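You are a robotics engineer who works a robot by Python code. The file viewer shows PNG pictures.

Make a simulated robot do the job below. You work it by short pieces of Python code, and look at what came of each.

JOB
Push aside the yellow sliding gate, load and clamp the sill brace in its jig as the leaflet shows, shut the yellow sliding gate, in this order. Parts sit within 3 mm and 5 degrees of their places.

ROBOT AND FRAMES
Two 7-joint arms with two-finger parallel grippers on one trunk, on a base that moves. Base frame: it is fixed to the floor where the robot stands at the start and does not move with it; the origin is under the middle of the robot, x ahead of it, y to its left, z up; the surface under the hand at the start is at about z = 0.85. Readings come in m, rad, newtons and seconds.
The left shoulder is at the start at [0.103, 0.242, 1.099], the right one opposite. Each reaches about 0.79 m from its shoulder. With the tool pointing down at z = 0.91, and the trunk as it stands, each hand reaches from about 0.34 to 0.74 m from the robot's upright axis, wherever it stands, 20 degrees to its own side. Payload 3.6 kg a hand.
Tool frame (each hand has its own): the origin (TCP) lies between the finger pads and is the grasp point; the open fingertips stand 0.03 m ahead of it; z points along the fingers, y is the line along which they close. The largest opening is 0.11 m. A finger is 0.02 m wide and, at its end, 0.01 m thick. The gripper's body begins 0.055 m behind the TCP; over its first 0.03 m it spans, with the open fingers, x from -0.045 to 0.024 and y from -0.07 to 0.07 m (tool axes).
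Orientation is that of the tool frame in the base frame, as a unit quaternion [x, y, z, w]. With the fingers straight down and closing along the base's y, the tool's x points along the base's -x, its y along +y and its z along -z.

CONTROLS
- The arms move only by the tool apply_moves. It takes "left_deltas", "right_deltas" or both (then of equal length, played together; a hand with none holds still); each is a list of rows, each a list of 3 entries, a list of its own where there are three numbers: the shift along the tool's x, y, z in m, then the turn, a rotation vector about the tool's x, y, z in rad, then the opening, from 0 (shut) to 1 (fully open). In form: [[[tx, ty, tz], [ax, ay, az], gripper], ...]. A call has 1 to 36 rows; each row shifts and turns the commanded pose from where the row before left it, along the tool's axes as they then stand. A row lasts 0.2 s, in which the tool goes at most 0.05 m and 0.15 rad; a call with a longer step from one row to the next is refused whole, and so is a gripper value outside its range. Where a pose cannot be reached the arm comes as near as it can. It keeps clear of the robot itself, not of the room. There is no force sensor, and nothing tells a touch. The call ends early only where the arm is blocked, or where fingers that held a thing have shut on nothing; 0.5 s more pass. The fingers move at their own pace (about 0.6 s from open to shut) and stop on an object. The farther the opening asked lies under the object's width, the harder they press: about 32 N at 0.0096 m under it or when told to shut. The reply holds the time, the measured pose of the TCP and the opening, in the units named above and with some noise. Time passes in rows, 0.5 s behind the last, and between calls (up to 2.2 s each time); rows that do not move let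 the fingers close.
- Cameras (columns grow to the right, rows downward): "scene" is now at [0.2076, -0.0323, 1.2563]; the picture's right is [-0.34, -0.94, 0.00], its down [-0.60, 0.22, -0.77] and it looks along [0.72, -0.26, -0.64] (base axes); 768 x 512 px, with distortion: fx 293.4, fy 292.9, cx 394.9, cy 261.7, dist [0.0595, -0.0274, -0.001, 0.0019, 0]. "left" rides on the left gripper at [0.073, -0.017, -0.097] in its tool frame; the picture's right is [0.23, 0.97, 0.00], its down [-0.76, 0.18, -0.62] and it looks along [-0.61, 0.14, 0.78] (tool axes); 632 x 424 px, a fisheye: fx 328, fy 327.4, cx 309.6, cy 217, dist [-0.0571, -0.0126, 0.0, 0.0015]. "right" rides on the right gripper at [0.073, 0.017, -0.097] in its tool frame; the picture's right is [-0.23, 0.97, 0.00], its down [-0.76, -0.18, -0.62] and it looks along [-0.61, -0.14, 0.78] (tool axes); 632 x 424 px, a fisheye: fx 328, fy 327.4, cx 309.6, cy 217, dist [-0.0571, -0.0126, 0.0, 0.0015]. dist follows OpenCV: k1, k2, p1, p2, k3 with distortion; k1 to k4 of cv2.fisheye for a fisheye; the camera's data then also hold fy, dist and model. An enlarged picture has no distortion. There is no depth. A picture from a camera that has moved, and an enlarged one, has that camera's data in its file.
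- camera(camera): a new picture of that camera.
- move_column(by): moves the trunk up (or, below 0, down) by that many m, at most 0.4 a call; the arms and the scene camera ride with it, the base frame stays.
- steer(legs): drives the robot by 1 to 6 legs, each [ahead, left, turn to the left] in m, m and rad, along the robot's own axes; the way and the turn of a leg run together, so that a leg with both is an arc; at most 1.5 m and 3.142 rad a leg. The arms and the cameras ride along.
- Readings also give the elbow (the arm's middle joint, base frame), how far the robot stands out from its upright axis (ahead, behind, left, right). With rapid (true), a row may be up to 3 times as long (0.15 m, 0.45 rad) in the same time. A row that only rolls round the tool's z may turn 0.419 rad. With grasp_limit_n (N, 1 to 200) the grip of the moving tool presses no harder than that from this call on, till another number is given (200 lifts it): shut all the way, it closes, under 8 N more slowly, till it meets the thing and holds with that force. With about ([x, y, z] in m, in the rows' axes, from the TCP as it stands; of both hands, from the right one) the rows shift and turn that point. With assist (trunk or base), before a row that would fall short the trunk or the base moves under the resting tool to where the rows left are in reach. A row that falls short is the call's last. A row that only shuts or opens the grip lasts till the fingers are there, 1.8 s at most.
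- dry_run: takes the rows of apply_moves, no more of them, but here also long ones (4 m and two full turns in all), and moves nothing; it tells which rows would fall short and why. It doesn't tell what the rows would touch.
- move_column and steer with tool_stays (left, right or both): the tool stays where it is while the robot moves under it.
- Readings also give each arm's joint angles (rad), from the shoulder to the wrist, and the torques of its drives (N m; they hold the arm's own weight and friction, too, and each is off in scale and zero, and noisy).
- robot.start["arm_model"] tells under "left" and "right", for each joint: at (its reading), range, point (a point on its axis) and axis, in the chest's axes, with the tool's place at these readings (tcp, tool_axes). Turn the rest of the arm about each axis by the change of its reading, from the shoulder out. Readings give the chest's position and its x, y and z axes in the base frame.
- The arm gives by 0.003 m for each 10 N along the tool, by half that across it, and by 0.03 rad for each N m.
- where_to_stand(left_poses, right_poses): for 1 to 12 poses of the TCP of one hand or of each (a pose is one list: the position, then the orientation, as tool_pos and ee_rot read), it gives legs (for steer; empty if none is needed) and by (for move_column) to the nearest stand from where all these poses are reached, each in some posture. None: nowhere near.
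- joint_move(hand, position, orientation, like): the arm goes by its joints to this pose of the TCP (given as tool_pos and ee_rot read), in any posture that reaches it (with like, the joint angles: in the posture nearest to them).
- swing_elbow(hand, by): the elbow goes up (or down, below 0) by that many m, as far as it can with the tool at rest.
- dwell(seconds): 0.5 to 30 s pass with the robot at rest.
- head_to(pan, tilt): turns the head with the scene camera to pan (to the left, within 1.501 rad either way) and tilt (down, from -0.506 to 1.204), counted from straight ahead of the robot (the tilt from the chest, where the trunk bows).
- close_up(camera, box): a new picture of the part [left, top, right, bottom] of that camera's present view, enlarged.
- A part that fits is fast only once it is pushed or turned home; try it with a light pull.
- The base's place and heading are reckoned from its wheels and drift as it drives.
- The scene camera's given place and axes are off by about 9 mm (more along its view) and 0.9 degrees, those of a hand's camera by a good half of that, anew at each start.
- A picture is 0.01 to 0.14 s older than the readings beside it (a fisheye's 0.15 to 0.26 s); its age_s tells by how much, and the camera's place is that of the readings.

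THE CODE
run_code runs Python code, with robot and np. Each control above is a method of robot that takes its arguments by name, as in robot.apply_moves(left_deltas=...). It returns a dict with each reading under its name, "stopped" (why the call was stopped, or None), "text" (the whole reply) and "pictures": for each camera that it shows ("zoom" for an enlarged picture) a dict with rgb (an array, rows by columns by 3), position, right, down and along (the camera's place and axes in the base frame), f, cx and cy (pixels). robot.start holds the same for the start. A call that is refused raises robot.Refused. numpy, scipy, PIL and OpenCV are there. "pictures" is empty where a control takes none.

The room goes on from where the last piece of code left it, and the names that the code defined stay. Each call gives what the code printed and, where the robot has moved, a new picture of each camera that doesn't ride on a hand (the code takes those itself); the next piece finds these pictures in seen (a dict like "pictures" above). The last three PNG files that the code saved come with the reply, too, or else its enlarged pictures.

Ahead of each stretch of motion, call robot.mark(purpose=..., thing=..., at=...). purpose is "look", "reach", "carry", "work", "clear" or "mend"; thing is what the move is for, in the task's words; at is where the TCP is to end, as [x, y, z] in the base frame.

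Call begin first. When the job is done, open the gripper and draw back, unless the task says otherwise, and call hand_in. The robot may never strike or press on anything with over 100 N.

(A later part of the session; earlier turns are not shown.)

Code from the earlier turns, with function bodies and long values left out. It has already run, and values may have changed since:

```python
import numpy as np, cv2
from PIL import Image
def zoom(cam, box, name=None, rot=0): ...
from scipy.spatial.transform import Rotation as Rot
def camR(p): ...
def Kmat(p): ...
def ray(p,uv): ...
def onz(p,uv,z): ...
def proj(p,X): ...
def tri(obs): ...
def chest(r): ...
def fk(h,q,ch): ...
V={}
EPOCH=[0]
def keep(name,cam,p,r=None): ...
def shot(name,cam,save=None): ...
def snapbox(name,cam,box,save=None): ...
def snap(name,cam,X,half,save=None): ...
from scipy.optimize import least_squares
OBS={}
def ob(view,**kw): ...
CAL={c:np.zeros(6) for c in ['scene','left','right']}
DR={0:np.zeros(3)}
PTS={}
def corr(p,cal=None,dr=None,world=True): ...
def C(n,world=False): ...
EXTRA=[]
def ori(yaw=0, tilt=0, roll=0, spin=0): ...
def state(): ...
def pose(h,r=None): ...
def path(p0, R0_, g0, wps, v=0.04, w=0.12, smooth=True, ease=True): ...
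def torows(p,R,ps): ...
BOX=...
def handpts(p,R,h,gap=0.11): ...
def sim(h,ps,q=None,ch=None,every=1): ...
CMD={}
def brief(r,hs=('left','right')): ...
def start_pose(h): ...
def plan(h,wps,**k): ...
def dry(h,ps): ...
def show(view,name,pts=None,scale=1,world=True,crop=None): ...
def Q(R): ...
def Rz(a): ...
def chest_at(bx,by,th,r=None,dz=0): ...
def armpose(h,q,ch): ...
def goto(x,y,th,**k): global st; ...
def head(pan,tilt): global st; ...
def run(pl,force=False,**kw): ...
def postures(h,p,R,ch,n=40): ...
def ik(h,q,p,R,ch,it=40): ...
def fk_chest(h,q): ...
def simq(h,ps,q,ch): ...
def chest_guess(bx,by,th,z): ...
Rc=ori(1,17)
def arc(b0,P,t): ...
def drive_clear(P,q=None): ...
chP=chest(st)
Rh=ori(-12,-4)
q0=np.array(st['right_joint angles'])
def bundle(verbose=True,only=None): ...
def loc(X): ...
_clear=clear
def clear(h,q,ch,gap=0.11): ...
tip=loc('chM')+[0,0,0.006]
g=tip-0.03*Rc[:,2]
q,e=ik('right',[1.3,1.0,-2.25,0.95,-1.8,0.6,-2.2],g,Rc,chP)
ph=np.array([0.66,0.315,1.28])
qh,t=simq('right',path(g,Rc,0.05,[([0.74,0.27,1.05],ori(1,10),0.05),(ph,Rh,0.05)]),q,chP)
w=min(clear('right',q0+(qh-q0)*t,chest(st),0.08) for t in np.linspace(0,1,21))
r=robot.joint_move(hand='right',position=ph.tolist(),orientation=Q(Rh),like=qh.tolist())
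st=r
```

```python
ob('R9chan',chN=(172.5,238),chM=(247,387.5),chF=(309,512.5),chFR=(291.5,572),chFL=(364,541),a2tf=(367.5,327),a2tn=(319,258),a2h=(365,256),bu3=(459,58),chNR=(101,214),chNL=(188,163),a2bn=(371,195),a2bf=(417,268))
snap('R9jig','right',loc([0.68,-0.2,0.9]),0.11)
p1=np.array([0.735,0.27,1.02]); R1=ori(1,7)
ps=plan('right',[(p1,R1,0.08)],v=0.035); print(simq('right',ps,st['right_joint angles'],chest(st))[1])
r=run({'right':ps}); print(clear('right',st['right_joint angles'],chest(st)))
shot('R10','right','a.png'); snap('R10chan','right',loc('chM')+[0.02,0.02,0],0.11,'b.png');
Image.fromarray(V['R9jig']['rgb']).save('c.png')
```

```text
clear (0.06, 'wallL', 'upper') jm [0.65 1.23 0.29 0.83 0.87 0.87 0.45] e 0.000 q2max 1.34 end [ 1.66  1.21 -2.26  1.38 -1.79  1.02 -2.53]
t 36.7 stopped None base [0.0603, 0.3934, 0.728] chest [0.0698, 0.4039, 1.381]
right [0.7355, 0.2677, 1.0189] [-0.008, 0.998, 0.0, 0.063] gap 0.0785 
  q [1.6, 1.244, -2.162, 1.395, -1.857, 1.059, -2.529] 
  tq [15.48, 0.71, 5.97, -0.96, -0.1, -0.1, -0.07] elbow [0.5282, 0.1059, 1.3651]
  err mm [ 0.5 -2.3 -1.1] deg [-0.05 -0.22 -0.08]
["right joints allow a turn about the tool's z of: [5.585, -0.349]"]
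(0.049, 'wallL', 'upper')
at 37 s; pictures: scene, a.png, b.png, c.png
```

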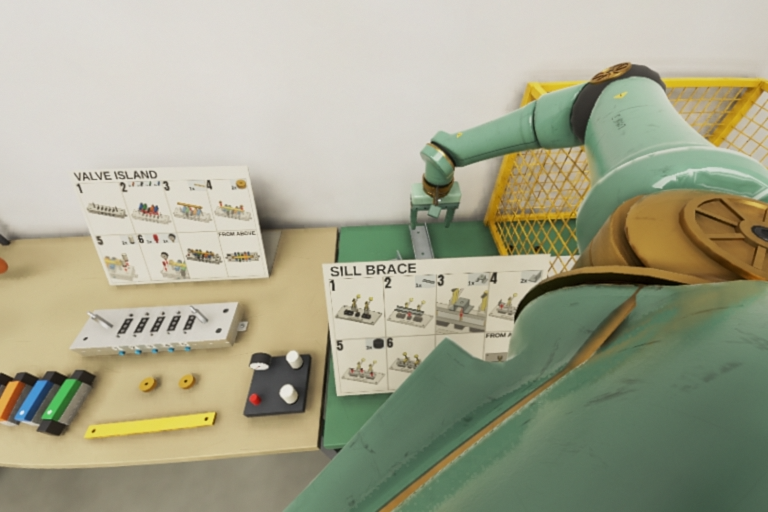

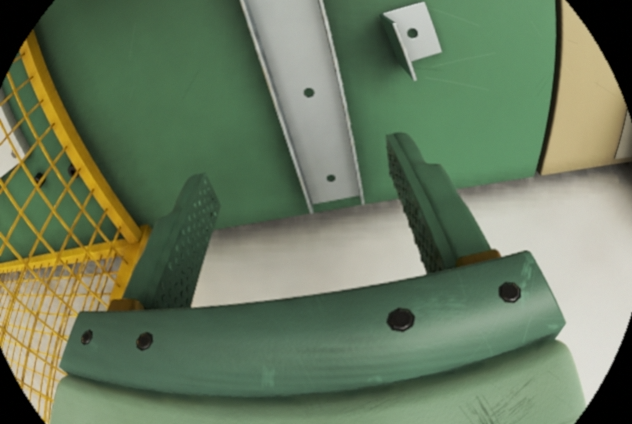

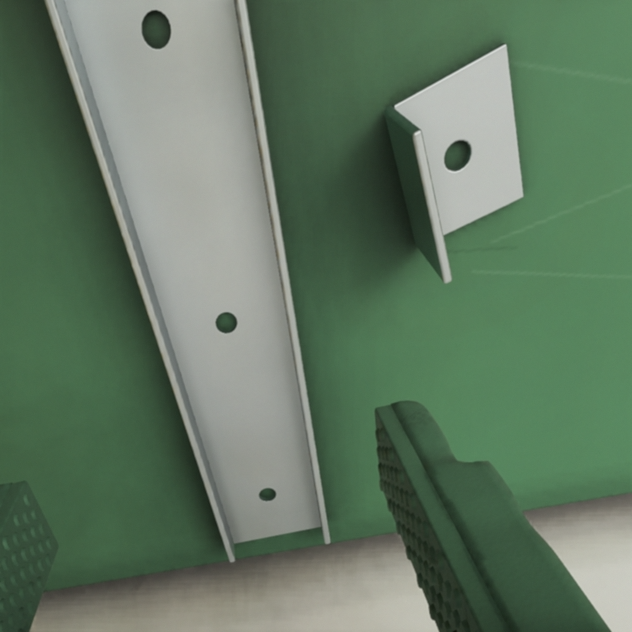

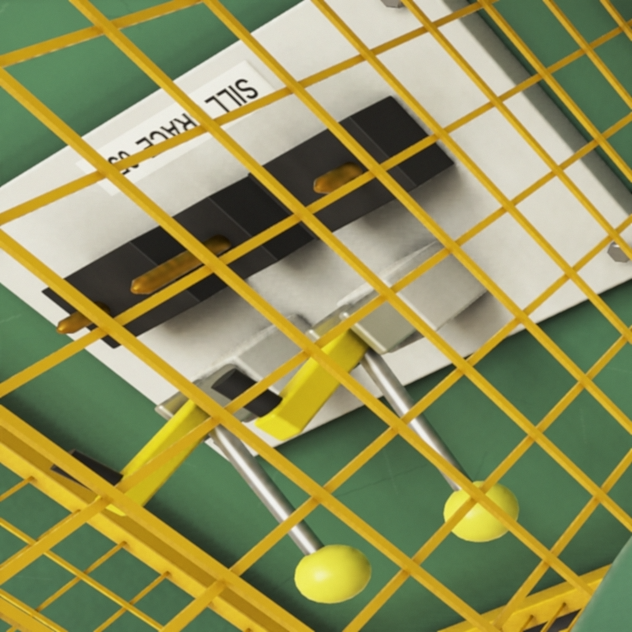

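```python
ob('R10chan',chN=(156.5,29.5),chM=(226.5,322.5),chF=(267.5,494.5),chFR=(232,560),chFL=(327,543),a2tf=(448,280),a2tn=(417,133),a2h=(457.5,155.5),a2bn=(506,43),a2bf=(524,196))
ob('R9jig',ballL=(481.5,511),ballR=(332.5,574),pinL=(314,187),pinM=(131,289),pinR=(57,330))
bundle(only=1)
for k in ['chN','chM','chF','chFR','chFL','a2tf','a2tn','a2h','a2bn','a2bf','pinL','pinM','pinR','cFL','hfl']: print(k,PTS[k],loc(k))
snapbox('R10fl','right',[365,115,445,195],'a.png'); snapbox('R10fr','right',[155,155,235,235],'b.png');
```

```text
L8back {'chM': 0.4, 'chF': 0.1, 'chFR': 0.7, 'chFL': 0.8, 'a2tf': 0.3, 'a2tn': 1.5, 'a2h': 1.3}
R10chan {'chN': 0.1, 'chM': 0.1, 'chF': 0.2, 'chFR': 0.2, 'chFL': 0.2, 'a2tf': 0.1, 'a2tn': 0.3, 'a2h': 0.1, 'a2bn': 0.0, 'a2bf': 0.0}
R8chan {'chM': 0.1, 'chF': 0.1, 'chFR': 0.1, 'chFL': 0.1, 'a2tf': 0.3}
R8jig {'ltr': 0.5, 'bFL': 0.2, 'bFR': 0.7, 'ballL': 2.0, 'bu2': 2.2, 'cFR': 1.4, 'cBL': 2.1}
R9chan {'chN': 0.1, 'chM': 0.1, 'chF': 0.2, 'chFR': 0.4, 'chFL': 0.6, 'a2tf': 0.4, 'a2tn': 0.6, 'a2h': 0.4, 'a2bn': 0.1, 'a2bf': 0.0}
R9jig {'ballL': 0.4, 'ballR': 0.2, 'pinL': 0.4, 'pinM': 0.3, 'pinR': 0.4}
scene [ 0.0079  0.0001 -0.0008 -0.008   0.0031 -0.0013] +- [0.002  0.0021 0.0014 0.0028 0.0027 0.0022]
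left [ 0.005   0.0054 -0.0087 -0.0027  0.0067  0.0118] +- [0.0021 0.0023 0.002  0.0024 0.0025 0.0022]
right [ 0.0018  0.0005  0.0051 -0.0007  0.0109  0.0005] +- [0.0016 0.0015 0.0014 0.002  0.0019 0.0018]
{0: array([0., 0., 0.]), 1: array([0.0127, 0.0106, 0.0116])}
{'L8': [0.2, -0.1, 0.1, -0.0, 2.5, 1.5]}
chN [0.6799 0.2863 0.8469] [0.6703 0.2679 0.8469]
chM [0.775  0.29   0.8497] [0.7654 0.2706 0.8497]
chF [0.8701 0.2935 0.8508] [0.8606 0.2729 0.8508]
chFR [0.9008 0.268  0.8645] [0.891  0.247  0.8645]
chFL [0.8985 0.321  0.8654] [0.8893 0.3001 0.8654]
a2tf [0.7605 0.3705 0.8857] [0.7519 0.3511 0.8857]
a2tn [0.7152 0.3584 0.8855] [0.7064 0.3396 0.8855]
a2h [0.733  0.3824 0.8495] [0.7246 0.3634 0.8495]
a2bn [0.7052 0.3965 0.8462] [0.6969 0.3778 0.8462]
a2bf [0.7512 0.4078 0.8497] [0.743  0.3886 0.8497]
pinL [ 0.6187 -0.1304  0.917 ] [ 0.6043 -0.148   0.917 ]
pinM [ 0.6189 -0.2264  0.9441] [ 0.6034 -0.244   0.9441]
pinR [ 0.6203 -0.323   0.9164] [ 0.6036 -0.3406  0.9164]
cFL [ 0.5487 -0.0498  0.8604] [ 0.5352 -0.0666  0.8604]
hfl [0.4214 0.0301 0.8481] [0.4089 0.0147 0.8481]
at 37 s; pictures: a.png, b.png
```

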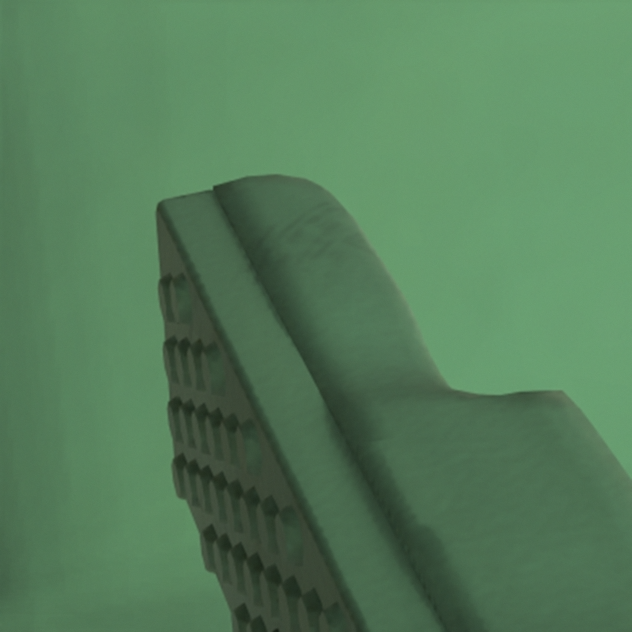

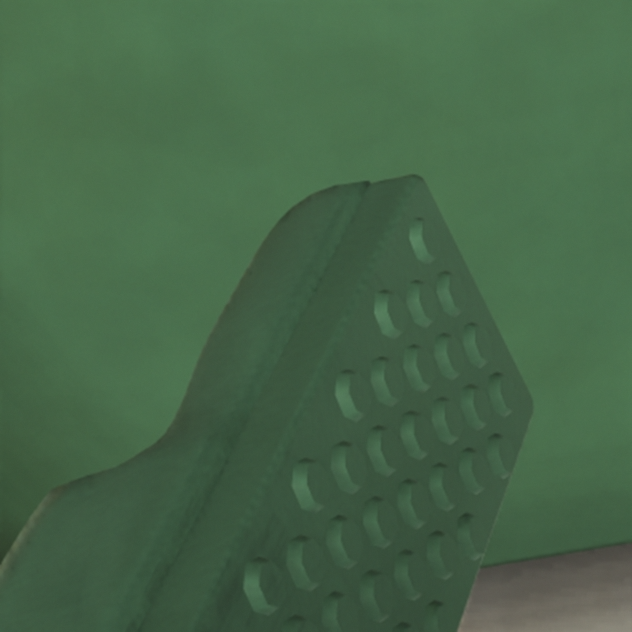

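```python
import re
TC={'right':(np.array([0.073,0.017,-0.097]),None)}
# nominal camera mount in the tool frame, from readings
def mount(view,pos,quat):
    p=V[view]; R=Rot.from_quat(quat).as_matrix(); return R.T@(p['position']-pos), R.T@camR(p)
ms=[mount('R0',[0.3925,-0.1233,1.2013],[0,1,0,-0.001]),mount('R4',[0.3924,0.0482,1.1255],[-0.002,0.97,0.001,0.244]),mount('R5',[0.3971,-0.4481,1.1239],[-0.001,0.971,0.001,0.24]),mount('R6',[0.3533,-0.4793,1.177],[0,0.97,-0.002,0.243]),mount('R8',[0.6734,0.3299,1.3918],[0,0.989,0.001,0.149]),mount('R9',[0.6591,0.3166,1.28],[0.105,0.994,0.004,-0.037]),mount('R10',st['right_tool_pos'],st['right_ee_rot'])]
for a,b in ms: print(a,Rot.from_matrix(b).as_rotvec())
print(V['R10'].get('st'), st['right_ee_rot'], st['right_tool_pos'])
print(robot.camera(camera='right')['text'])
for i in range(3): print(robot.camera(camera='right')['pictures']['right']['position'],robot.camera(camera='right')['pictures']['right']['along'])
```

```text
[ 0.0713  0.0152 -0.0966] [-0.4786 -0.6028  1.7241]
[ 0.0727  0.0167 -0.096 ] [-0.4773 -0.6031  1.7233]
[ 0.0735  0.0177 -0.0958] [-0.4781 -0.6066  1.7228]
[ 0.0727  0.0171 -0.0969] [-0.4793 -0.6006  1.7238]
[ 0.0719  0.0155 -0.0982] [-0.4776 -0.6034  1.7253]
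[ 0.0711  0.0176 -0.0973] [-0.4775 -0.6037  1.7238]
[ 0.0738  0.0168 -0.0961] [-0.4812 -0.6025  1.7236]
{'stopped': None, 'taken': ''} [-0.008, 0.998, 0.0, 0.063] [0.7355, 0.2677, 1.0189]
taken
[0.6499 0.2832 1.1049] [ 0.7039 -0.1295 -0.6983]
[0.6499 0.2832 1.1049] [ 0.7039 -0.1295 -0.6983]
[0.6499 0.2832 1.1049] [ 0.7039 -0.1295 -0.6983]
at 37 s; pictures: none, as the robot has not moved
```

```python
MP=np.array([0.0728,0.017,-0.0968]); MR=Rot.from_matrix([b for a,b in ms]).mean().as_matrix()
for c in CAL: CAL[c]=np.r_[CAL[c][:6],0.]
def corr(p,world=True):
    c=CAL[p['cam']]; R=camR(p); q=dict(p)
    pos=np.array(p['position'])+R@c[:3]; R=R@Rot.from_rotvec(c[3:6]).as_matrix()
    if world:
        d=DR.get(p['epoch'],np.zeros(3)); Z=Rz(d[2]); pos=Z@pos+np.array([d[0],d[1],0]); R=Z@R
    q['f']=p['f']*(1+c[6])
    if 'fy' in p: q['fy']=p['fy']*(1+c[6])
    q['position']=pos; q['right'],q['down'],q['along']=R.T; return q
def CT(n):   # view expressed in the right tool frame
    p=dict(V[n]); p['position']=MP; p['right'],p['down'],p['along']=MR.T; return corr(p,False)
def handpose(n):  # TCP pose as told by the right camera's place
    p=V[n]; R=camR(p)@MR.T; return p['position']-R@MP,R
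FOBS=[('R10fl',(158,203),(0.0095,0.0785/2+0.0003,0.03)),('R10fr',(421,175),(0.0095,-0.0785/2-0.0003,0.03)),('R10fr',(534,408),(-0.0095,-0.0785/2-0.0003,0.03))]
FLAT=['hfr','hnl','hnr','abl','abf','ang','chN','chM','chF','a2h','a2bn','a2bf']
EXTRA[:]=[lambda P: np.array([P[k][2]-P['bFL'][2] for k in('bBL','bBR','bFR')]+[P[k][2]-P['cFL'][2] for k in('cBL','cBR','cFR')]+[P[k][2]-P['hfl'][2] for k in FLAT])/0.0004]
def bundle(verbose=True,only=None,fw=0.0007):
    names=sorted({k for v,k in OBS if sum(1 for a,b in OBS if b==k)>=2})
    eps=sorted({V[v]['epoch'] for v,k in OBS}-{0})
    for n in names:
        if n not in PTS: PTS[n]=tri([(C(v,True),uv) for (v,k),uv in OBS.items() if k==n])[0]
    views=sorted({v for v,k in OBS if k in names}); data=[]
    stn=sorted({re.match(r'[A-Z]\d+',v).group() for v in views})
    for v in views:
        p=V[v]; ks=[k for (a,k) in OBS if a==v and k in names]; R=camR(p)
        ds=np.array([R.T@ray(p,OBS[(v,k)])[1] for k in ks])
        dist=np.linalg.norm(np.array([PTS[k] for k in ks])-p['position'],axis=1)[:,None]
        data.append((v,p,R,[names.index(k) for k in ks],ds,np.hypot(1.0/p['f'],0.0002/dist),stn.index(re.match(r'[A-Z]\d+',v).group())))
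    fd=np.array([camR(V[v]).T@ray(V[v],uv)[1] for v,uv,X in FOBS]); fX=np.array([X for v,uv,X in FOBS])
    cams=list(CAL); o1=21+3*len(eps); o2=o1+6*len(stn)
    def unpack(x):
        cal={c:x[7*i:7*i+7] for i,c in enumerate(cams)}; dr={0:np.zeros(3)}
        for i,e in enumerate(eps): dr[e]=x[21+3*i:24+3*i]
        return cal,dr,x[o1:o2].reshape(-1,6),x[o2:].reshape(-1,3)
    def res(x,rep=False):
        cal,dr,N,P=unpack(x); out=[]
        for v,p,R,idx,ds,sg,si in data:
            c=cal[p['cam']][:6]+N[si]; s=1+cal[p['cam']][6]; pos=p['position']+R@c[:3]; Rr=R@cv2.Rodrigues(c[3:].copy())[0]
            d=dr[p['epoch']]; Z=cv2.Rodrigues(np.array([0,0,d[2]]))[0]; pos=Z@pos+[d[0],d[1],0]; Rr=Z@Rr
            e=((P[idx]-pos)@Rr)*[s,s,1]; L=np.linalg.norm(e,axis=1)[:,None]; e=e/L-ds
            if rep and (only is None or p['epoch']==only): print(v,{names[i]:round(float(np.linalg.norm(a)*l[0]*1000),1) for i,a,l in zip(idx,e,L)})
            out.append((e/sg).ravel())
        c=cal['right']; e=((fX-MP-MR@c[:3])@(MR@cv2.Rodrigues(c[3:6].copy())[0]))*[1+c[6],1+c[6],1]; e=e-fd*np.linalg.norm(e,axis=1)[:,None]
        if rep: print('fingers',e*1000)
        out.append(e.ravel()/fw)
        for c in cams:
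            s=1 if c=='scene' else 0.55
            out.append(cal[c]/np.r_[s*np.array([.005,.005,.008,.009,.009,.009]),0.006])
        out.append((N/np.array([.0005]*3+[.0015]*3)).ravel())
        for e in eps: out.append(dr[e]/np.array([.05,.05,.05]))
        PP=dict(zip(names,P))
        for f in EXTRA: out.append(np.atleast_1d(f(PP)))
        return np.concatenate(out)
    x0=np.concatenate([CAL[c] for c in cams]+[DR.get(e,np.zeros(3)) for e in eps]+[np.zeros(6*len(stn))]+[PTS[n] for n in names])
    s=least_squares(res,x0,loss='soft_l1',f_scale=2,x_scale=0.001,max_nfev=20,ftol=1e-4)
    cal,dr,N,P=unpack(s.x); CAL.update({k:v.copy() for k,v in cal.items()}); DR.update(dr); PTS.update(dict(zip(names,P)))
    sd=np.sqrt(np.diag(np.linalg.inv(s.jac.T@s.jac)))
    if verbose: res(s.x,True)
    for i,c in enumerate(cams): print(c,(CAL[c]*1000).round(1),'+-',(1000*sd[7*i:7*i+7]).round(1))
    print('cost',s.cost,DR); print({a:(n*1000).round(1).tolist() for a,n in zip(stn,N) if np.abs(n/np.array([.0005]*3+[.0015]*3)).max()>1.2})
bundle(only=1,fw=0.02); bundle(only=1)
for k in ['chN','chM','chF','chFR','chFL','a2tf','a2tn','a2h','a2bn','a2bf','pinL','pinM','pinR','cFL','hfl','hat','kLfl','kRnr','bu1','bu2']: print(k,PTS[k],loc(k))
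```

```text
L8back {'chM': 0.4, 'chF': 0.4, 'chFR': 0.8, 'chFL': 0.9, 'a2tf': 0.3, 'a2tn': 1.5, 'a2h': 1.4}
R10chan {'chN': 0.0, 'chM': 0.1, 'chF': 0.3, 'chFR': 0.1, 'chFL': 0.2, 'a2tf': 0.0, 'a2tn': 0.3, 'a2h': 0.1, 'a2bn': 0.3, 'a2bf': 0.1}
R8chan {'chM': 0.1, 'chF': 0.2, 'chFR': 0.1, 'chFL': 0.1, 'a2tf': 0.3}
R8jig {'ltr': 0.3, 'bFL': 0.2, 'bFR': 0.7, 'ballL': 2.0, 'bu2': 2.2, 'cFR': 1.2, 'cBL': 2.1}
R9chan {'chN': 0.1, 'chM': 0.1, 'chF': 0.0, 'chFR': 0.4, 'chFL': 0.7, 'a2tf': 0.4, 'a2tn': 0.7, 'a2h': 0.3, 'a2bn': 0.5, 'a2bf': 0.2}
R9jig {'ballL': 0.4, 'ballR': 0.2, 'pinL': 0.4, 'pinM': 0.4, 'pinR': 0.4}
fingers [[ 1.2518 -1.1318 -0.6135]
 [ 2.2803 -1.3482  0.5371]
 [ 2.331  -1.6971  0.5636]]
scene [ 8.   0.2 -0.6 -8.3  3.  -1.  -0.1] +- [2.  2.1 2.3 2.8 2.8 2.2 4.1]
left [ 4.7  5.2 -7.6 -2.5  7.  12.  -1.4] +- [2.1 2.3 3.2 2.4 2.5 2.2 4.2]
right [ 1.8  0.3  4.4 -0.2 10.7  0.6  1.7] +- [1.6 1.5 1.8 2.1 1.9 1.8 3.1]
cost 55.44905128680626 {0: array([0., 0., 0.]), 1: array([0.0128, 0.0105, 0.0115])}
{'L8': [0.2, -0.1, 0.1, -0.1, 2.7, 1.5], 'R0': [-0.4, 0.3, -0.1, -2.3, -1.4, -0.8]}
L8back {'chM': 0.4, 'chF': 0.3, 'chFR': 0.7, 'chFL': 0.9, 'a2tf': 0.3, 'a2tn': 1.4, 'a2h': 1.3}
R10chan {'chN': 0.0, 'chM': 0.1, 'chF': 0.3, 'chFR': 0.1, 'chFL': 0.2, 'a2tf': 0.0, 'a2tn': 0.3, 'a2h': 0.1, 'a2bn': 0.3, 'a2bf': 0.1}
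R8chan {'chM': 0.1, 'chF': 0.2, 'chFR': 0.1, 'chFL': 0.1, 'a2tf': 0.3}
R8jig {'ltr': 0.3, 'bFL': 0.2, 'bFR': 0.6, 'ballL': 2.0, 'bu2': 2.2, 'cFR': 1.1, 'cBL': 2.1}
R9chan {'chN': 0.1, 'chM': 0.1, 'chF': 0.0, 'chFR': 0.4, 'chFL': 0.7, 'a2tf': 0.4, 'a2tn': 0.7, 'a2h': 0.3, 'a2bn': 0.5, 'a2bf': 0.1}
R9jig {'ballL': 0.4, 'ballR': 0.2, 'pinL': 0.4, 'pinM': 0.3, 'pinR': 0.3}
fingers [[-0.1485 -0.0667  0.0188]
 [ 0.1789  0.0298  0.0632]
 [ 0.2592 -0.2298  0.0641]]
scene [ 6.6  1.2  0.  -8.4  2.1 -1.9  0.8] +- [1.7 1.7 2.2 2.8 2.7 2.1 4. ]
left [ 5.7  4.9 -6.4 -2.   8.2 11.5 -1.1] +- [1.9 2.  3.  2.3 2.5 2.1 4.1]
right [ 3.6 -1.1  5.7  0.2 11.1 -0.2  1.4] +- [0.5 0.5 1.3 2.1 1.9 1.6 2.8]
cost 56.78449179283863 {0: array([0., 0., 0.]), 1: array([0.0127, 0.0105, 0.0118])}
{'L8': [0.2, -0.1, 0.1, -0.2, 2.7, 1.3], 'R0': [-0.4, 0.5, -0.1, -3.2, -1.4, -1.1], 'R5': [0.4, -0.2, -0.2, 0.9, 1.9, -0.2]}
chN [0.6792 0.2884 0.8473] [0.6698 0.2701 0.8473]
chM [0.7748 0.292  0.8473] [0.7653 0.2725 0.8473]
chF [0.8705 0.2955 0.8474] [0.8612 0.2749 0.8474]
chFR [0.9007 0.2701 0.862 ] [0.891  0.2491 0.862 ]
chFL [0.8983 0.3232 0.8629] [0.8892 0.3022 0.8629]
a2tf [0.7601 0.3725 0.8836] [0.7517 0.3532 0.8836]
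a2tn [0.7147 0.3604 0.8835] [0.7061 0.3416 0.8835]
a2h [0.7326 0.3844 0.8473] [0.7243 0.3654 0.8473]
a2bn [0.7041 0.3977 0.8472] [0.696  0.3791 0.8472]
a2bf [0.7508 0.4099 0.8473] [0.7428 0.3907 0.8473]
pinL [ 0.6188 -0.1284  0.9151] [ 0.6044 -0.146   0.9151]
pinM [ 0.6191 -0.2244  0.9422] [ 0.6036 -0.242   0.9422]
pinR [ 0.6206 -0.3209  0.9145] [ 0.6039 -0.3385  0.9145]
cFL [ 0.5487 -0.048   0.8585] [ 0.5353 -0.0647  0.8585]
hfl [0.4209 0.0317 0.8473] [0.4085 0.0164 0.8473]
hat [0.3885 0.0029 0.8747] [ 0.3757 -0.012   0.8747]
kLfl [ 0.6374 -0.1069  0.891 ] [ 0.6233 -0.1247  0.891 ]
kRnr [ 0.6021 -0.342   0.889 ] [ 0.5852 -0.3594  0.889 ]
bu1 [0.7793 0.018  0.8553] [ 0.7667 -0.0015  0.8553]
bu2 [ 0.7707 -0.0635  0.8552] [ 0.7571 -0.0829  0.8552]
at 37 s; pictures: none, as the robot has not moved
```

```python
Rc=ori(1.4,17); c=loc('chM'); tipc=np.array([c[0]+0.0017,c[1],0.8508]); g=tipc-0.03*Rc[:,2]
print(handpose('R10')[0]-pose('right')[0], g)
ps=plan('right',[(g+[0,0,0.04],Rc,0.08),(g,Rc,0.08)],v=0.025); print(simq('right',ps,st['right_joint angles'],chest(st))[1])
robot.mark(purpose="reach", thing="sill brace channel", at=g.tolist())
r=run({'right':ps}); print(clear('right',st['right_joint angles'],chest(st)))
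shot('R11','right','a.png'); snapbox('R11chan','right',[170,60,450,320],'b.png'); print(handpose('R11')[0]-g)
show('R11chan','b.png',[PTS[k] for k in ['chM','chF','chFR','chFL']])
```

```text
[-0.0008 -0.     -0.0008] [0.7583 0.2723 0.8795]
clear (0.047, 'wallL', 'upper') jm [1.4  1.35 0.4  0.93 1.   1.85 0.5 ] e 0.000 q2max 1.22 end [ 1.14  0.95 -2.1   0.96 -1.74  0.55 -2.32]
t 38.5 stopped None base [0.0603, 0.3933, 0.728] chest [0.0672, 0.4024, 1.3807]
right [0.7597, 0.2643, 0.8823] [-0.012, 0.988, -0.004, 0.152] gap 0.0796 
  q [1.14, 0.965, -2.084, 0.976, -1.782, 0.56, -2.313] 
  tq [17.45, 1.03, 4.95, 0.54, 0.34, -0.94, -0.03] elbow [0.5345, 0.1719, 1.2795]
  err mm [ 1.4 -8.   2.8] deg [-0.65 -0.5  -0.11]
["right joints allow a turn about the tool's z of: [5.411, -0.698]"]
(0.054, 'leafTop', 'fore')
[ 0.0017 -0.0082  0.0032]
at 39 s; pictures: scene, a.png, b.png
```

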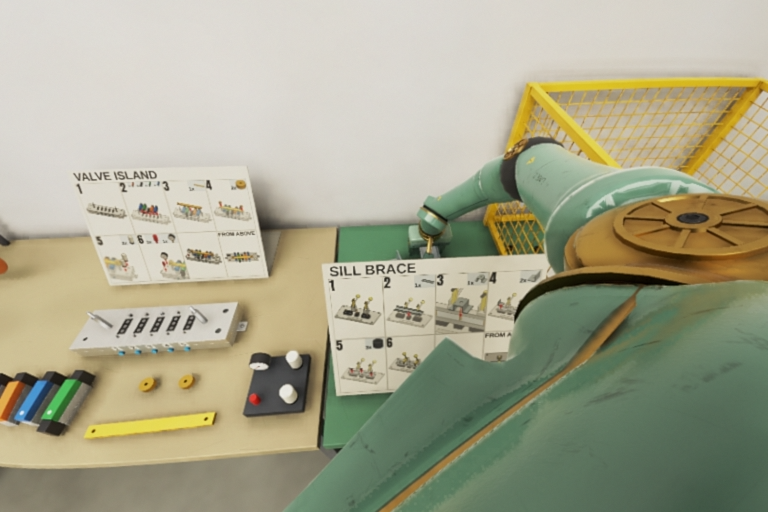

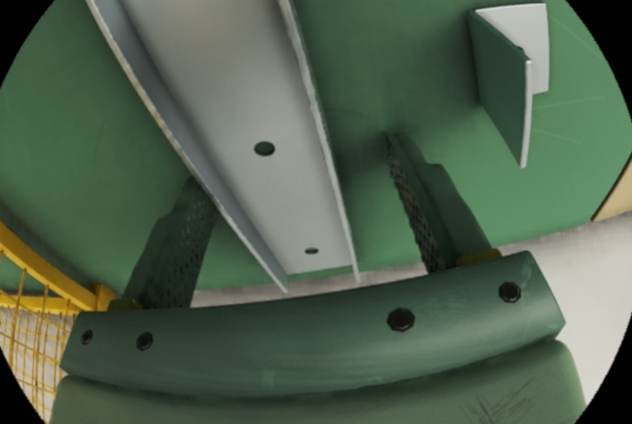

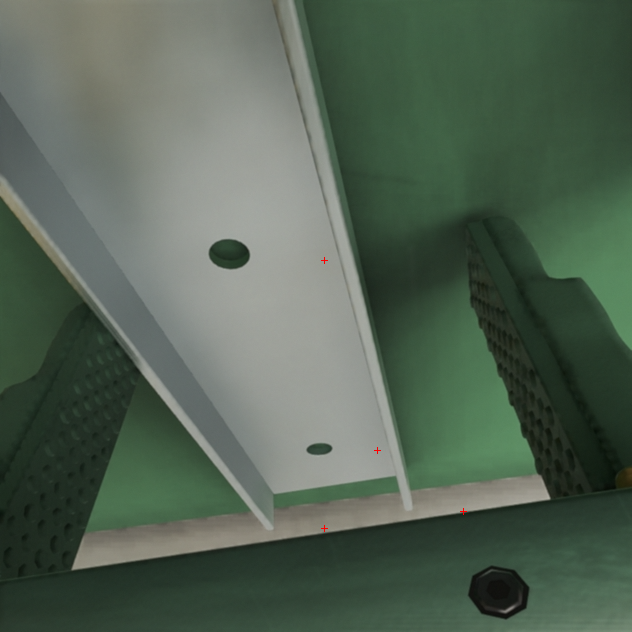

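```python
show('R11','a.png',[PTS[k] for k in ['chM','chF','chFR','chFL','a2tf','a2tn','a2h','a2bn','a2bf']],scale=2)
snapbox('S11arm','scene',[380,110,680,310],'b.png')
shot('L11','left'); snapbox('L11back','left',[20,0,135,90]); show('L11back','c.png',[PTS[k] for k in ['chM','chF','chFR','chFL','a2tf','a2tn','a2h','a2bn','a2bf']])
```

```text
at 39 s; pictures: a.png, b.png, c.png
```

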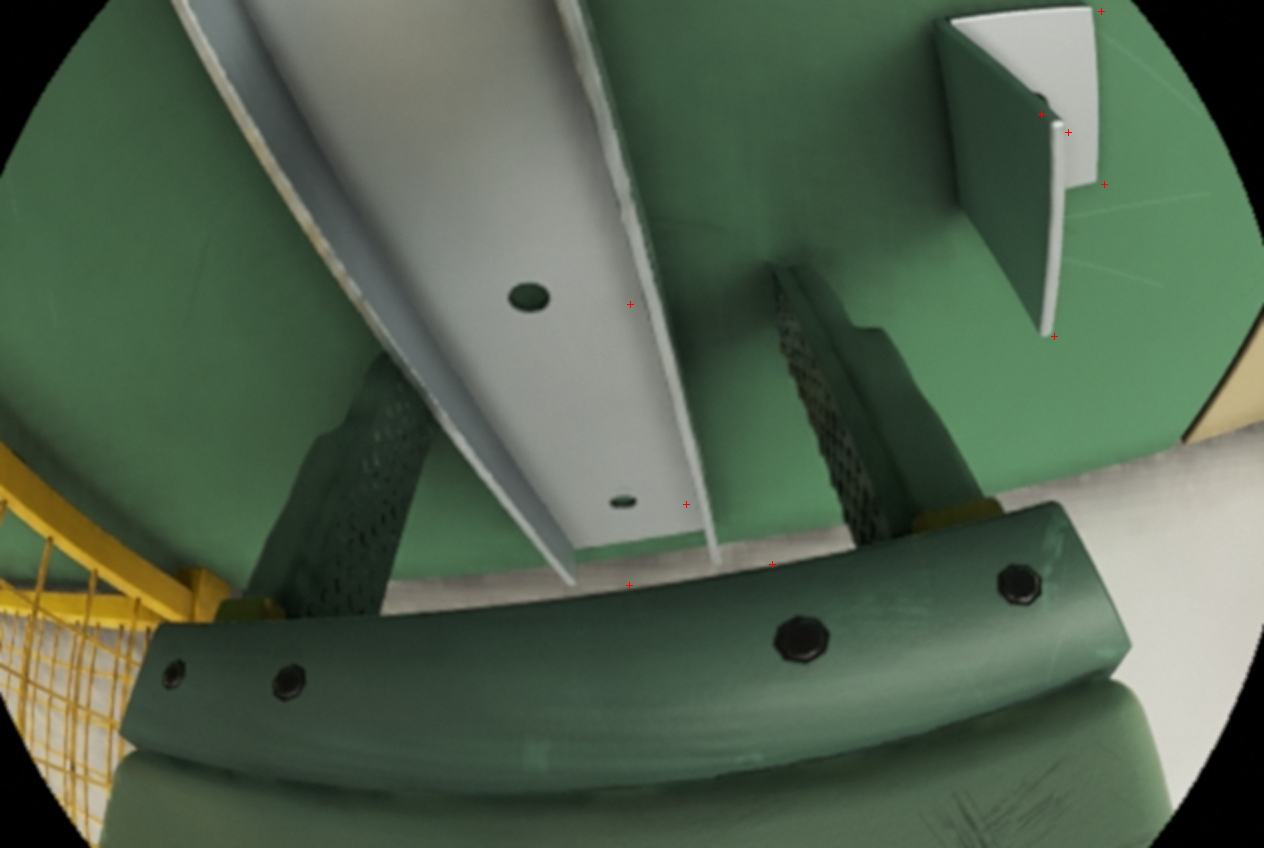

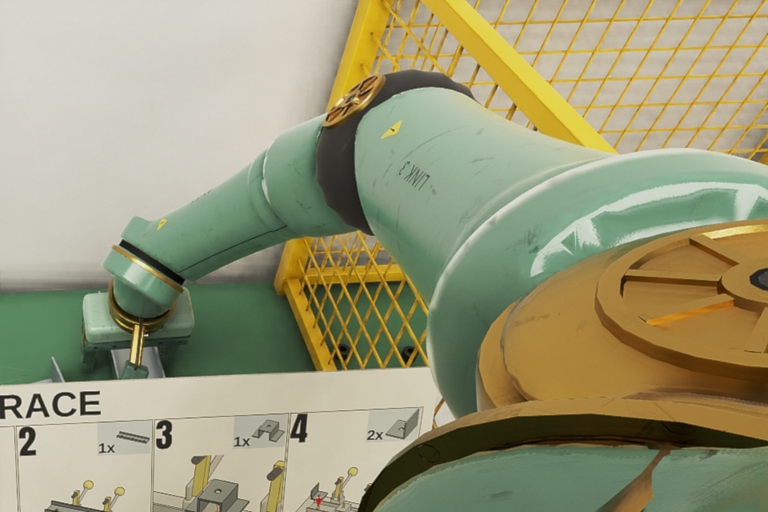

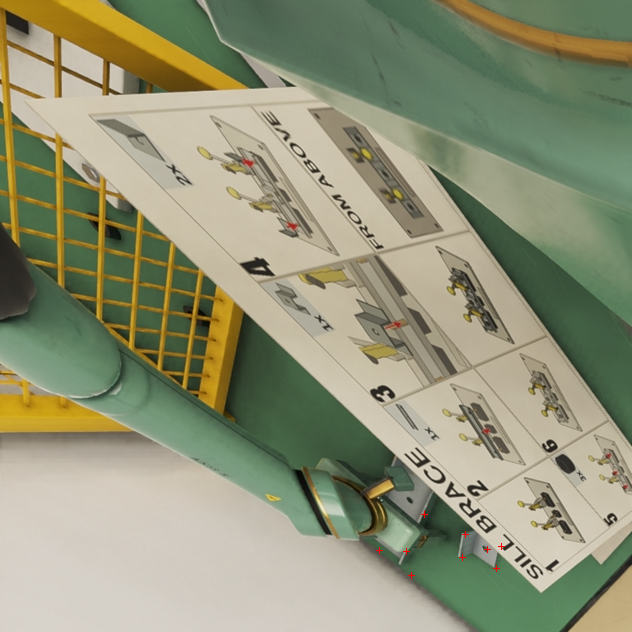

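```python
shot('R12','right'); print(handpose('R12')[0]-g, np.degrees(Rot.from_matrix(handpose('R12')[1]@Rc.T).as_rotvec()))
print(st['chest axes']); print(st['text'])
print(fk('right',st['right_joint angles'],chest(st))[0])
snapbox('R12ang','right',[440,0,600,175],'a.png')
snapbox('R12fl','right',[350,95,450,195],'b.png');
print(V['L8']['position'],V['L11']['position'],V['S8']['position'],V['S11arm']['position'],V['S8']['along'],V['S11arm']['along'])
```

```text
[ 0.0017 -0.0082  0.0032] [-0.6353 -0.532  -0.1146]
[[0.7453, 0.6661, -0.0291], [-0.6664, 0.7456, 0.0003], [0.0219, 0.0192, 0.9996]]
clock: 38.5
left_tool_pos: [0.1467, 0.6691, 1.6107]
left_ee_rot: [-0.361, 0.93, 0.015, 0.063]
left_finger_gap: 0.1099
left_joint angles: [2.897, 0.525, -1.798, 1.548, -1.559, 2.538, -3.026]
left_joint torques: [6.11, -1.01, 3.22, -4.2, 0.07, -0.07, -0.01]
left_elbow: [-0.1042, 0.7509, 1.6514]
right_tool_pos: [0.7597, 0.2643, 0.8823]
right_ee_rot: [-0.012, 0.988, -0.004, 0.152]
right_finger_gap: 0.0796
right_joint angles: [1.14, 0.965, -2.084, 0.976, -1.782, 0.56, -2.313]
right_joint torques: [17.45, 1.03, 4.95, 0.54, 0.34, -0.94, -0.03]
right_elbow: [0.5345, 0.1719, 1.2795]
right joints allow a turn about the tool's z of: [5.411, -0.698]
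trunk travel left (down, up): [-0.496, 0.267]
robot x, y, heading: [0.0603, 0.3933, 0.728]
stands out: [0.478, 0.297, 0.445, 0.615]
chest position: [0.0672, 0.4024, 1.3807]
chest axes: [[0.7453, 0.6661, -0.0291], [-0.6664, 0.7456, 0.0003], [0.0219, 0.0192, 0.9996]]
head pan, tilt: [-0.801, 0.852]
[0.7585 0.2629 0.8831]
[0.095  0.6014 1.6986] [0.094  0.6009 1.6987] [0.1647 0.4068 1.5264] [0.1641 0.406  1.5242] [ 0.657  -0.0465 -0.7525] [ 0.6573 -0.0464 -0.7522]
at 39 s; pictures: a.png, b.png
```

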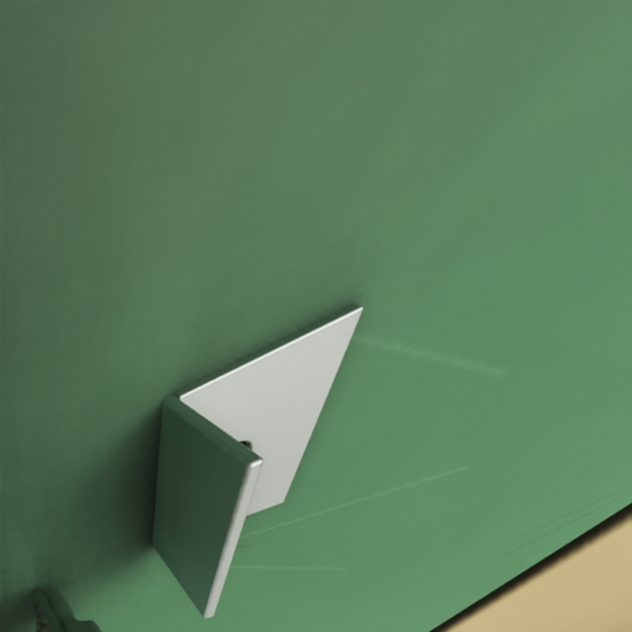

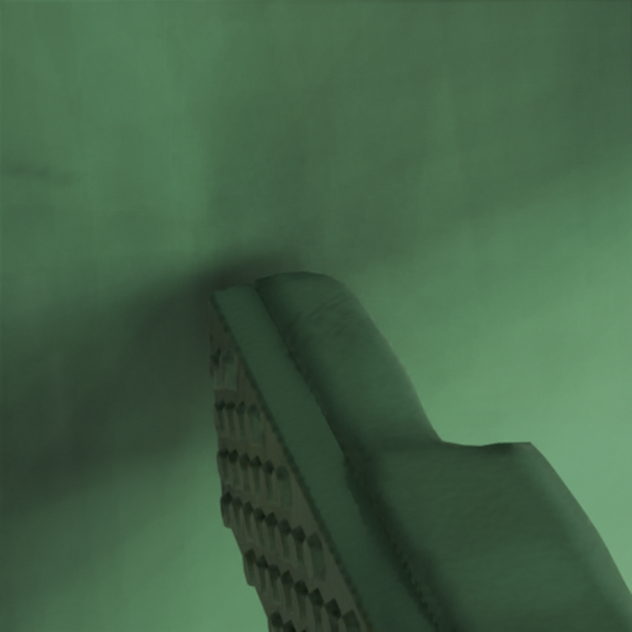

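```python
ob('R12ang',a2bn=(363,308),a2bf=(284,503),a2tn=(255,461),a2tf=(209,616))
print([tri([(C(v),OBS[(v,k)]) for v in ('R12ang','R10chan','R9chan')]) for k in ('a2bn','a2bf','a2tn','a2tf')])
bundle(only=1)
for k in ['chN','chM','a2tf','a2tn','a2h','a2bn','a2bf','pinL','pinM','pinR','cFL','hfl','hat']: print(k,PTS[k],loc(k))
p_,R_=handpose('R12'); print('tip corners',[p_+R_@[0.01,s*0.043,0.03] for s in (1,-1)])
```

```text
[(array([0.6966, 0.3803, 0.8431]), [0.0005974253949379402, 0.0005337636260214872, 8.455704690321758e-05]), (array([0.7434, 0.3912, 0.8453]), [0.0010068744921418783, 0.0006924200523013279, 0.00035238632580306795]), (array([0.7067, 0.3425, 0.8797]), [4.9706057426818646e-05, 0.0005386092888312504, 0.0005443606657796067]), (array([0.7519, 0.3532, 0.8822]), [0.0010094421853840164, 0.0005006027175006623, 0.0005458648695913836])]
L8back {'chM': 0.4, 'chF': 0.3, 'chFR': 0.9, 'chFL': 0.9, 'a2tf': 0.2, 'a2tn': 2.1, 'a2h': 1.3}
R10chan {'chN': 0.0, 'chM': 0.1, 'chF': 0.3, 'chFR': 0.1, 'chFL': 0.2, 'a2tf': 0.1, 'a2tn': 0.1, 'a2h': 0.0, 'a2bn': 0.2, 'a2bf': 0.3}
R12ang {'a2bn': 0.3, 'a2bf': 0.4, 'a2tn': 0.5, 'a2tf': 0.3}
R8chan {'chM': 0.1, 'chF': 0.2, 'chFR': 0.1, 'chFL': 0.2, 'a2tf': 0.3}
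R8jig {'ltr': 0.4, 'bFL': 0.2, 'bFR': 0.4, 'ballL': 2.0, 'bu2': 2.2, 'cFR': 0.8, 'cBL': 2.1}
R9chan {'chN': 0.1, 'chM': 0.1, 'chF': 0.1, 'chFR': 0.4, 'chFL': 0.7, 'a2tf': 0.4, 'a2tn': 0.9, 'a2h': 0.2, 'a2bn': 0.6, 'a2bf': 0.2}
R9jig {'ballL': 0.4, 'ballR': 0.2, 'pinL': 0.4, 'pinM': 0.4, 'pinR': 0.3}
fingers [[-0.1414 -0.0976  0.0089]
 [ 0.1595  0.0034  0.0531]
 [ 0.2414 -0.2473  0.0586]]
scene [ 6.4  1.3  0.1 -8.4  2.6 -1.8  0.9] +- [1.7 1.7 2.2 2.8 2.7 2.1 4. ]
left [ 6.1  4.9 -6.1 -2.2  7.6 11.6 -1.6] +- [1.9 2.  3.  2.3 2.4 2.1 4.1]
right [ 3.8 -1.1  5.6  0.7 10.2 -0.4  2.5] +- [0.5 0.5 1.2 1.8 1.8 1.6 2.6]
cost 60.71053494766119 {0: array([0., 0., 0.]), 1: array([0.0134, 0.0116, 0.0114])}
{'L8': [0.2, -0.1, 0.1, -0.1, 2.8, 1.5], 'R0': [-0.4, 0.4, -0.0, -3.6, -1.2, -1.0]}
chN [0.6801 0.2887 0.8462] [0.6698 0.2695 0.8462]
chM [0.7759 0.2922 0.8462] [0.7656 0.2719 0.8462]
a2tf [0.7613 0.3728 0.8828] [0.7519 0.3526 0.8828]
a2tn [0.7157 0.361  0.8818] [0.7062 0.3414 0.8818]
a2h [0.7337 0.3848 0.8462] [0.7245 0.365  0.8462]
a2bn [0.7053 0.3981 0.8461] [0.6963 0.3786 0.8461]
a2bf [0.7522 0.4103 0.8463] [0.7432 0.3903 0.8463]
pinL [ 0.6193 -0.1287  0.9145] [ 0.6042 -0.1472  0.9145]
pinM [ 0.6195 -0.2247  0.9417] [ 0.6034 -0.2432  0.9417]
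pinR [ 0.6209 -0.3213  0.914 ] [ 0.6036 -0.3398  0.914 ]
cFL [ 0.5491 -0.0481  0.8579] [ 0.535  -0.0658  0.8579]
hfl [0.4214 0.0316 0.8462] [0.4081 0.0154 0.8462]
hat [0.3889 0.0028 0.8738] [ 0.3753 -0.0131  0.8738]
tip corners [array([0.7585, 0.3067, 0.8506]), array([0.7604, 0.2208, 0.8516])]
at 39 s; pictures: none, as the robot has not moved
```

```python
def gravreg(q,pitch):
    ch=(np.zeros(3),Rot.from_rotvec([0,pitch,0]).as_matrix()); p,R,pts,axs=fk('right',q,ch); cols=[]
    for X,n in [(pts[3],3),(pts[5],5),(p-0.09*R[:,2],7)]:
        t=np.cross(axs,X-pts)[:,2]*9.81; t[n:]=0; cols.append(t)
    cols.append(np.cross(axs,R[:,0]*0.05)[:,2]*9.81)
    return np.c_[np.array(cols).T,np.eye(7)]
TQ=[([2.571,0.559,-1.536,1.759,-1.7,2.347,-2.693],0.235,[15.4,-1.1,5.05,-3.6,0,-0.01,-0.03]),
([1.981,0.616,-1.684,1.976,-1.873,1.871,-2.4],0.0636,[18.28,-0.82,6.44,-1.43,-0.08,-0.08,-0.05]),
([1.888,0.042,-1.815,1.937,-2.409,1.709,-1.717],0.0636,[18.35,2.71,7.09,-1.0,-0.4,-0.15,-0.09]),
([0.442,2.196,-0.661,2.194,-1.534,0.723,-3.009],0.0636,[6.38,15.24,5.89,-2.72,-0.02,-0.27,-0.04]),
([0.393,2.129,-0.616,2.152,-1.593,0.784,-3.0],0.0295,[7.13,16.16,6.23,-2.25,-0.03,-0.29,-0.09]),
([-0.077,2.351,0.105,1.752,-1.485,1.475,-2.571],0.0295,[11.9,13.3,5.55,-4.3,-0.2,-0.2,-0.1]),
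([2.353,1.302,-2.204,1.681,-2.0,2.058,-2.56],0.0295,[13.97,-12.22,6.77,-1.31,0.15,-0.04,-0.04]),
([1.6,1.244,-2.162,1.395,-1.857,1.059,-2.529],0.0295,[15.48,0.71,5.97,-0.96,-0.1,-0.1,-0.07])]
WT=1/np.array([0.6,0.6,0.3,0.3,0.08,0.08,0.04])
def fitgrav():
    global GM
    A=np.vstack([gravreg(q,p)*WT[:,None] for q,p,t in TQ]); b=np.concatenate([np.array(t)*WT for q,p,t in TQ])
    GM=np.linalg.lstsq(A,b,rcond=None)[0]
fitgrav(); print(GM)
for q_,p_,t_ in TQ: print((np.array(t_)-gravreg(q_,p_)@GM).round(2))
def force(r=None,verbose=True):
    r=r or st; q=r['right_joint angles']; d=np.array(r['right_joint torques'])-gravreg(q,-np.arcsin(r['chest axes'][0][2]))@GM
    p,R,pts,axs=fk('right',q,chest(r)); J=np.cross(axs,p+0.028*R[:,2]-pts)
    F=np.linalg.lstsq(J*WT[:,None],-d*WT,rcond=None)[0]
    if verbose: print('  dtq',d.round(2),'F on hand',F.round(1),'rest',(d+J@F).round(2))
    return F
force()
p_,R_=handpose('R12')
for zz in (0.846,0.853):
    X=onz(C('R11chan'),(229.5,254),zz); Y=onz(C('R11chan'),(319.5,449),zz); print(X,Y,np.linalg.norm(X-Y),R_.T@(X-p_))
```

```text
[ 3.8021  1.5974  0.8    -0.0314  1.6002  0.5602 -1.0064  0.326   0.0102
 -0.0223 -0.0639]
[-0.51  0.07 -0.    0.29  0.    0.02  0.03]
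[-1.11 -0.33 -0.47  0.23 -0.07 -0.05  0.01]
[-1.09  0.3   0.22  0.02 -0.06 -0.08 -0.03]
[ 0.73  0.39  0.28 -0.24  0.04  0.08  0.02]
[ 0.81  0.82  0.25  0.05  0.04  0.06 -0.03]
[ 0.22  0.19  0.33  0.23 -0.02  0.   -0.04]
[ 0.4  -1.59 -0.6  -0.39  0.1  -0.05  0.02]
[ 0.56  0.15  0.   -0.19 -0.04  0.   -0.01]
  dtq [ 0.78 -6.57  1.67  2.38  0.43 -0.78  0.03] F on hand [-0.4 -7.   5.2] rest [ 0.32 -1.4   0.02 -0.24 -0.06  0.07  0.03]
[0.7595 0.252  0.846 ] [0.8566 0.2548 0.846 ] 0.09716378133411441 [ 0.0118 -0.0117  0.0349]
[0.7531 0.2541 0.853 ] [0.8436 0.2567 0.853 ] 0.09056543151930796 [ 0.0157 -0.0095  0.0263]
at 39 s; pictures: none, as the robot has not moved
```

```python
CMD['right']=(CMD['right'][0]+[0.0009,-0.0016,0],CMD['right'][1])
X=onz(C('R11chan'),(229.5,254),0.847); Rc=ori(1.65,17)
g=np.array([X[0]+0.0017,X[1],0.8500])-0.03*Rc[:,2]; print(g)
robot.mark(purpose="mend", thing="sill brace channel", at=g.tolist())
r=run({'right':plan('right',[(g,Rc,0.075)],v=0.01)}); force()
shot('R13','right','a.png'); print(handpose('R13')[0]-g)
```

```text
[0.7515 0.252  0.8787]
t 39.8 stopped None base [0.0603, 0.3935, 0.728] chest [0.069, 0.4054, 1.3799]
right [0.7529, 0.2533, 0.8814] [-0.015, 0.988, 0.003, 0.153] gap 0.0755 
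  q [1.136, 1.009, -2.087, 1.028, -1.81, 0.527, -2.279] 
  tq [10.72, 8.81, 2.38, -0.83, 0.13, 0.5, 0.01] elbow [0.5337, 0.1588, 1.285]
  err mm [1.4 1.3 2.7] deg [ 0.09 -0.6   0.1 ]
["right joints allow a turn about the tool's z of: [5.411, -0.698]"]
  dtq [-5.21  0.94 -0.97  0.87  0.21  0.67  0.07] F on hand [2.2 1.7 4.8] rest [-1.87  0.97  0.85 -0.    0.01 -0.    0.07]
[0.0028 0.0016 0.0025]
at 40 s; pictures: scene, a.png
```

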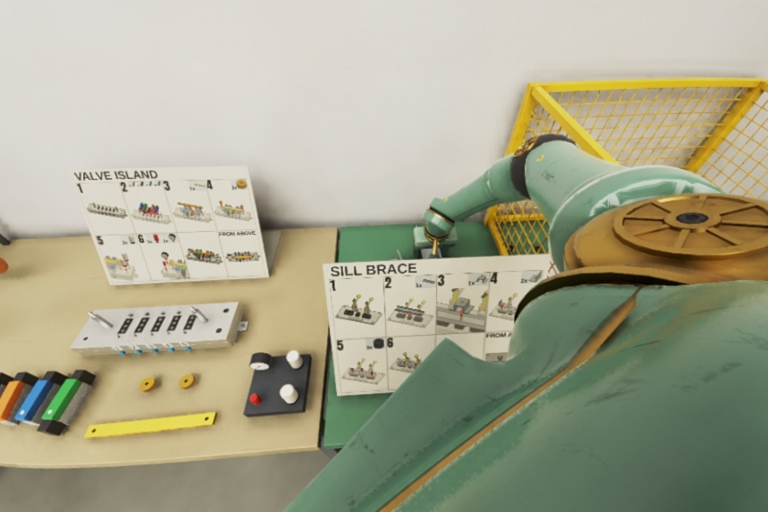

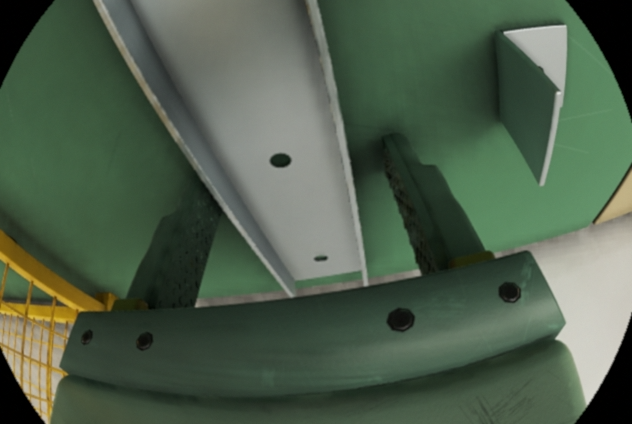

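```python
snapbox('R13chan','right',[170,60,450,320]); show('R13chan','b.png',[])
show('R13','a.png',[PTS[k] for k in ['a2tf','a2tn','a2h','a2bn','a2bf']],scale=2)
p_,R_=handpose('R13')
for zz in (0.847,0.853):
    X=onz(C('R13'),(280,160),zz); Y=onz(C('R13'),(320.5,258.5),zz); print(X,Y,np.linalg.norm(X-Y),R_.T@(X-p_))
print('tip corners',[p_+R_@[0.01,s*0.043,0.03] for s in (1,-1)])
snap('L13hand','left',g,0.07,'c.png');
```

```text
[0.7598 0.2471 0.847 ] [0.8584 0.2499 0.847 ] 0.0985669525056494 [ 0.0052 -0.0067  0.0342]
[0.7539 0.2486 0.853 ] [0.8465 0.2511 0.853 ] 0.09269502172811657 [ 0.0091 -0.0051  0.0267]
tip corners [array([0.7525, 0.2966, 0.8496]), array([0.7551, 0.2107, 0.8496])]
at 40 s; pictures: b.png, a.png, c.png
```

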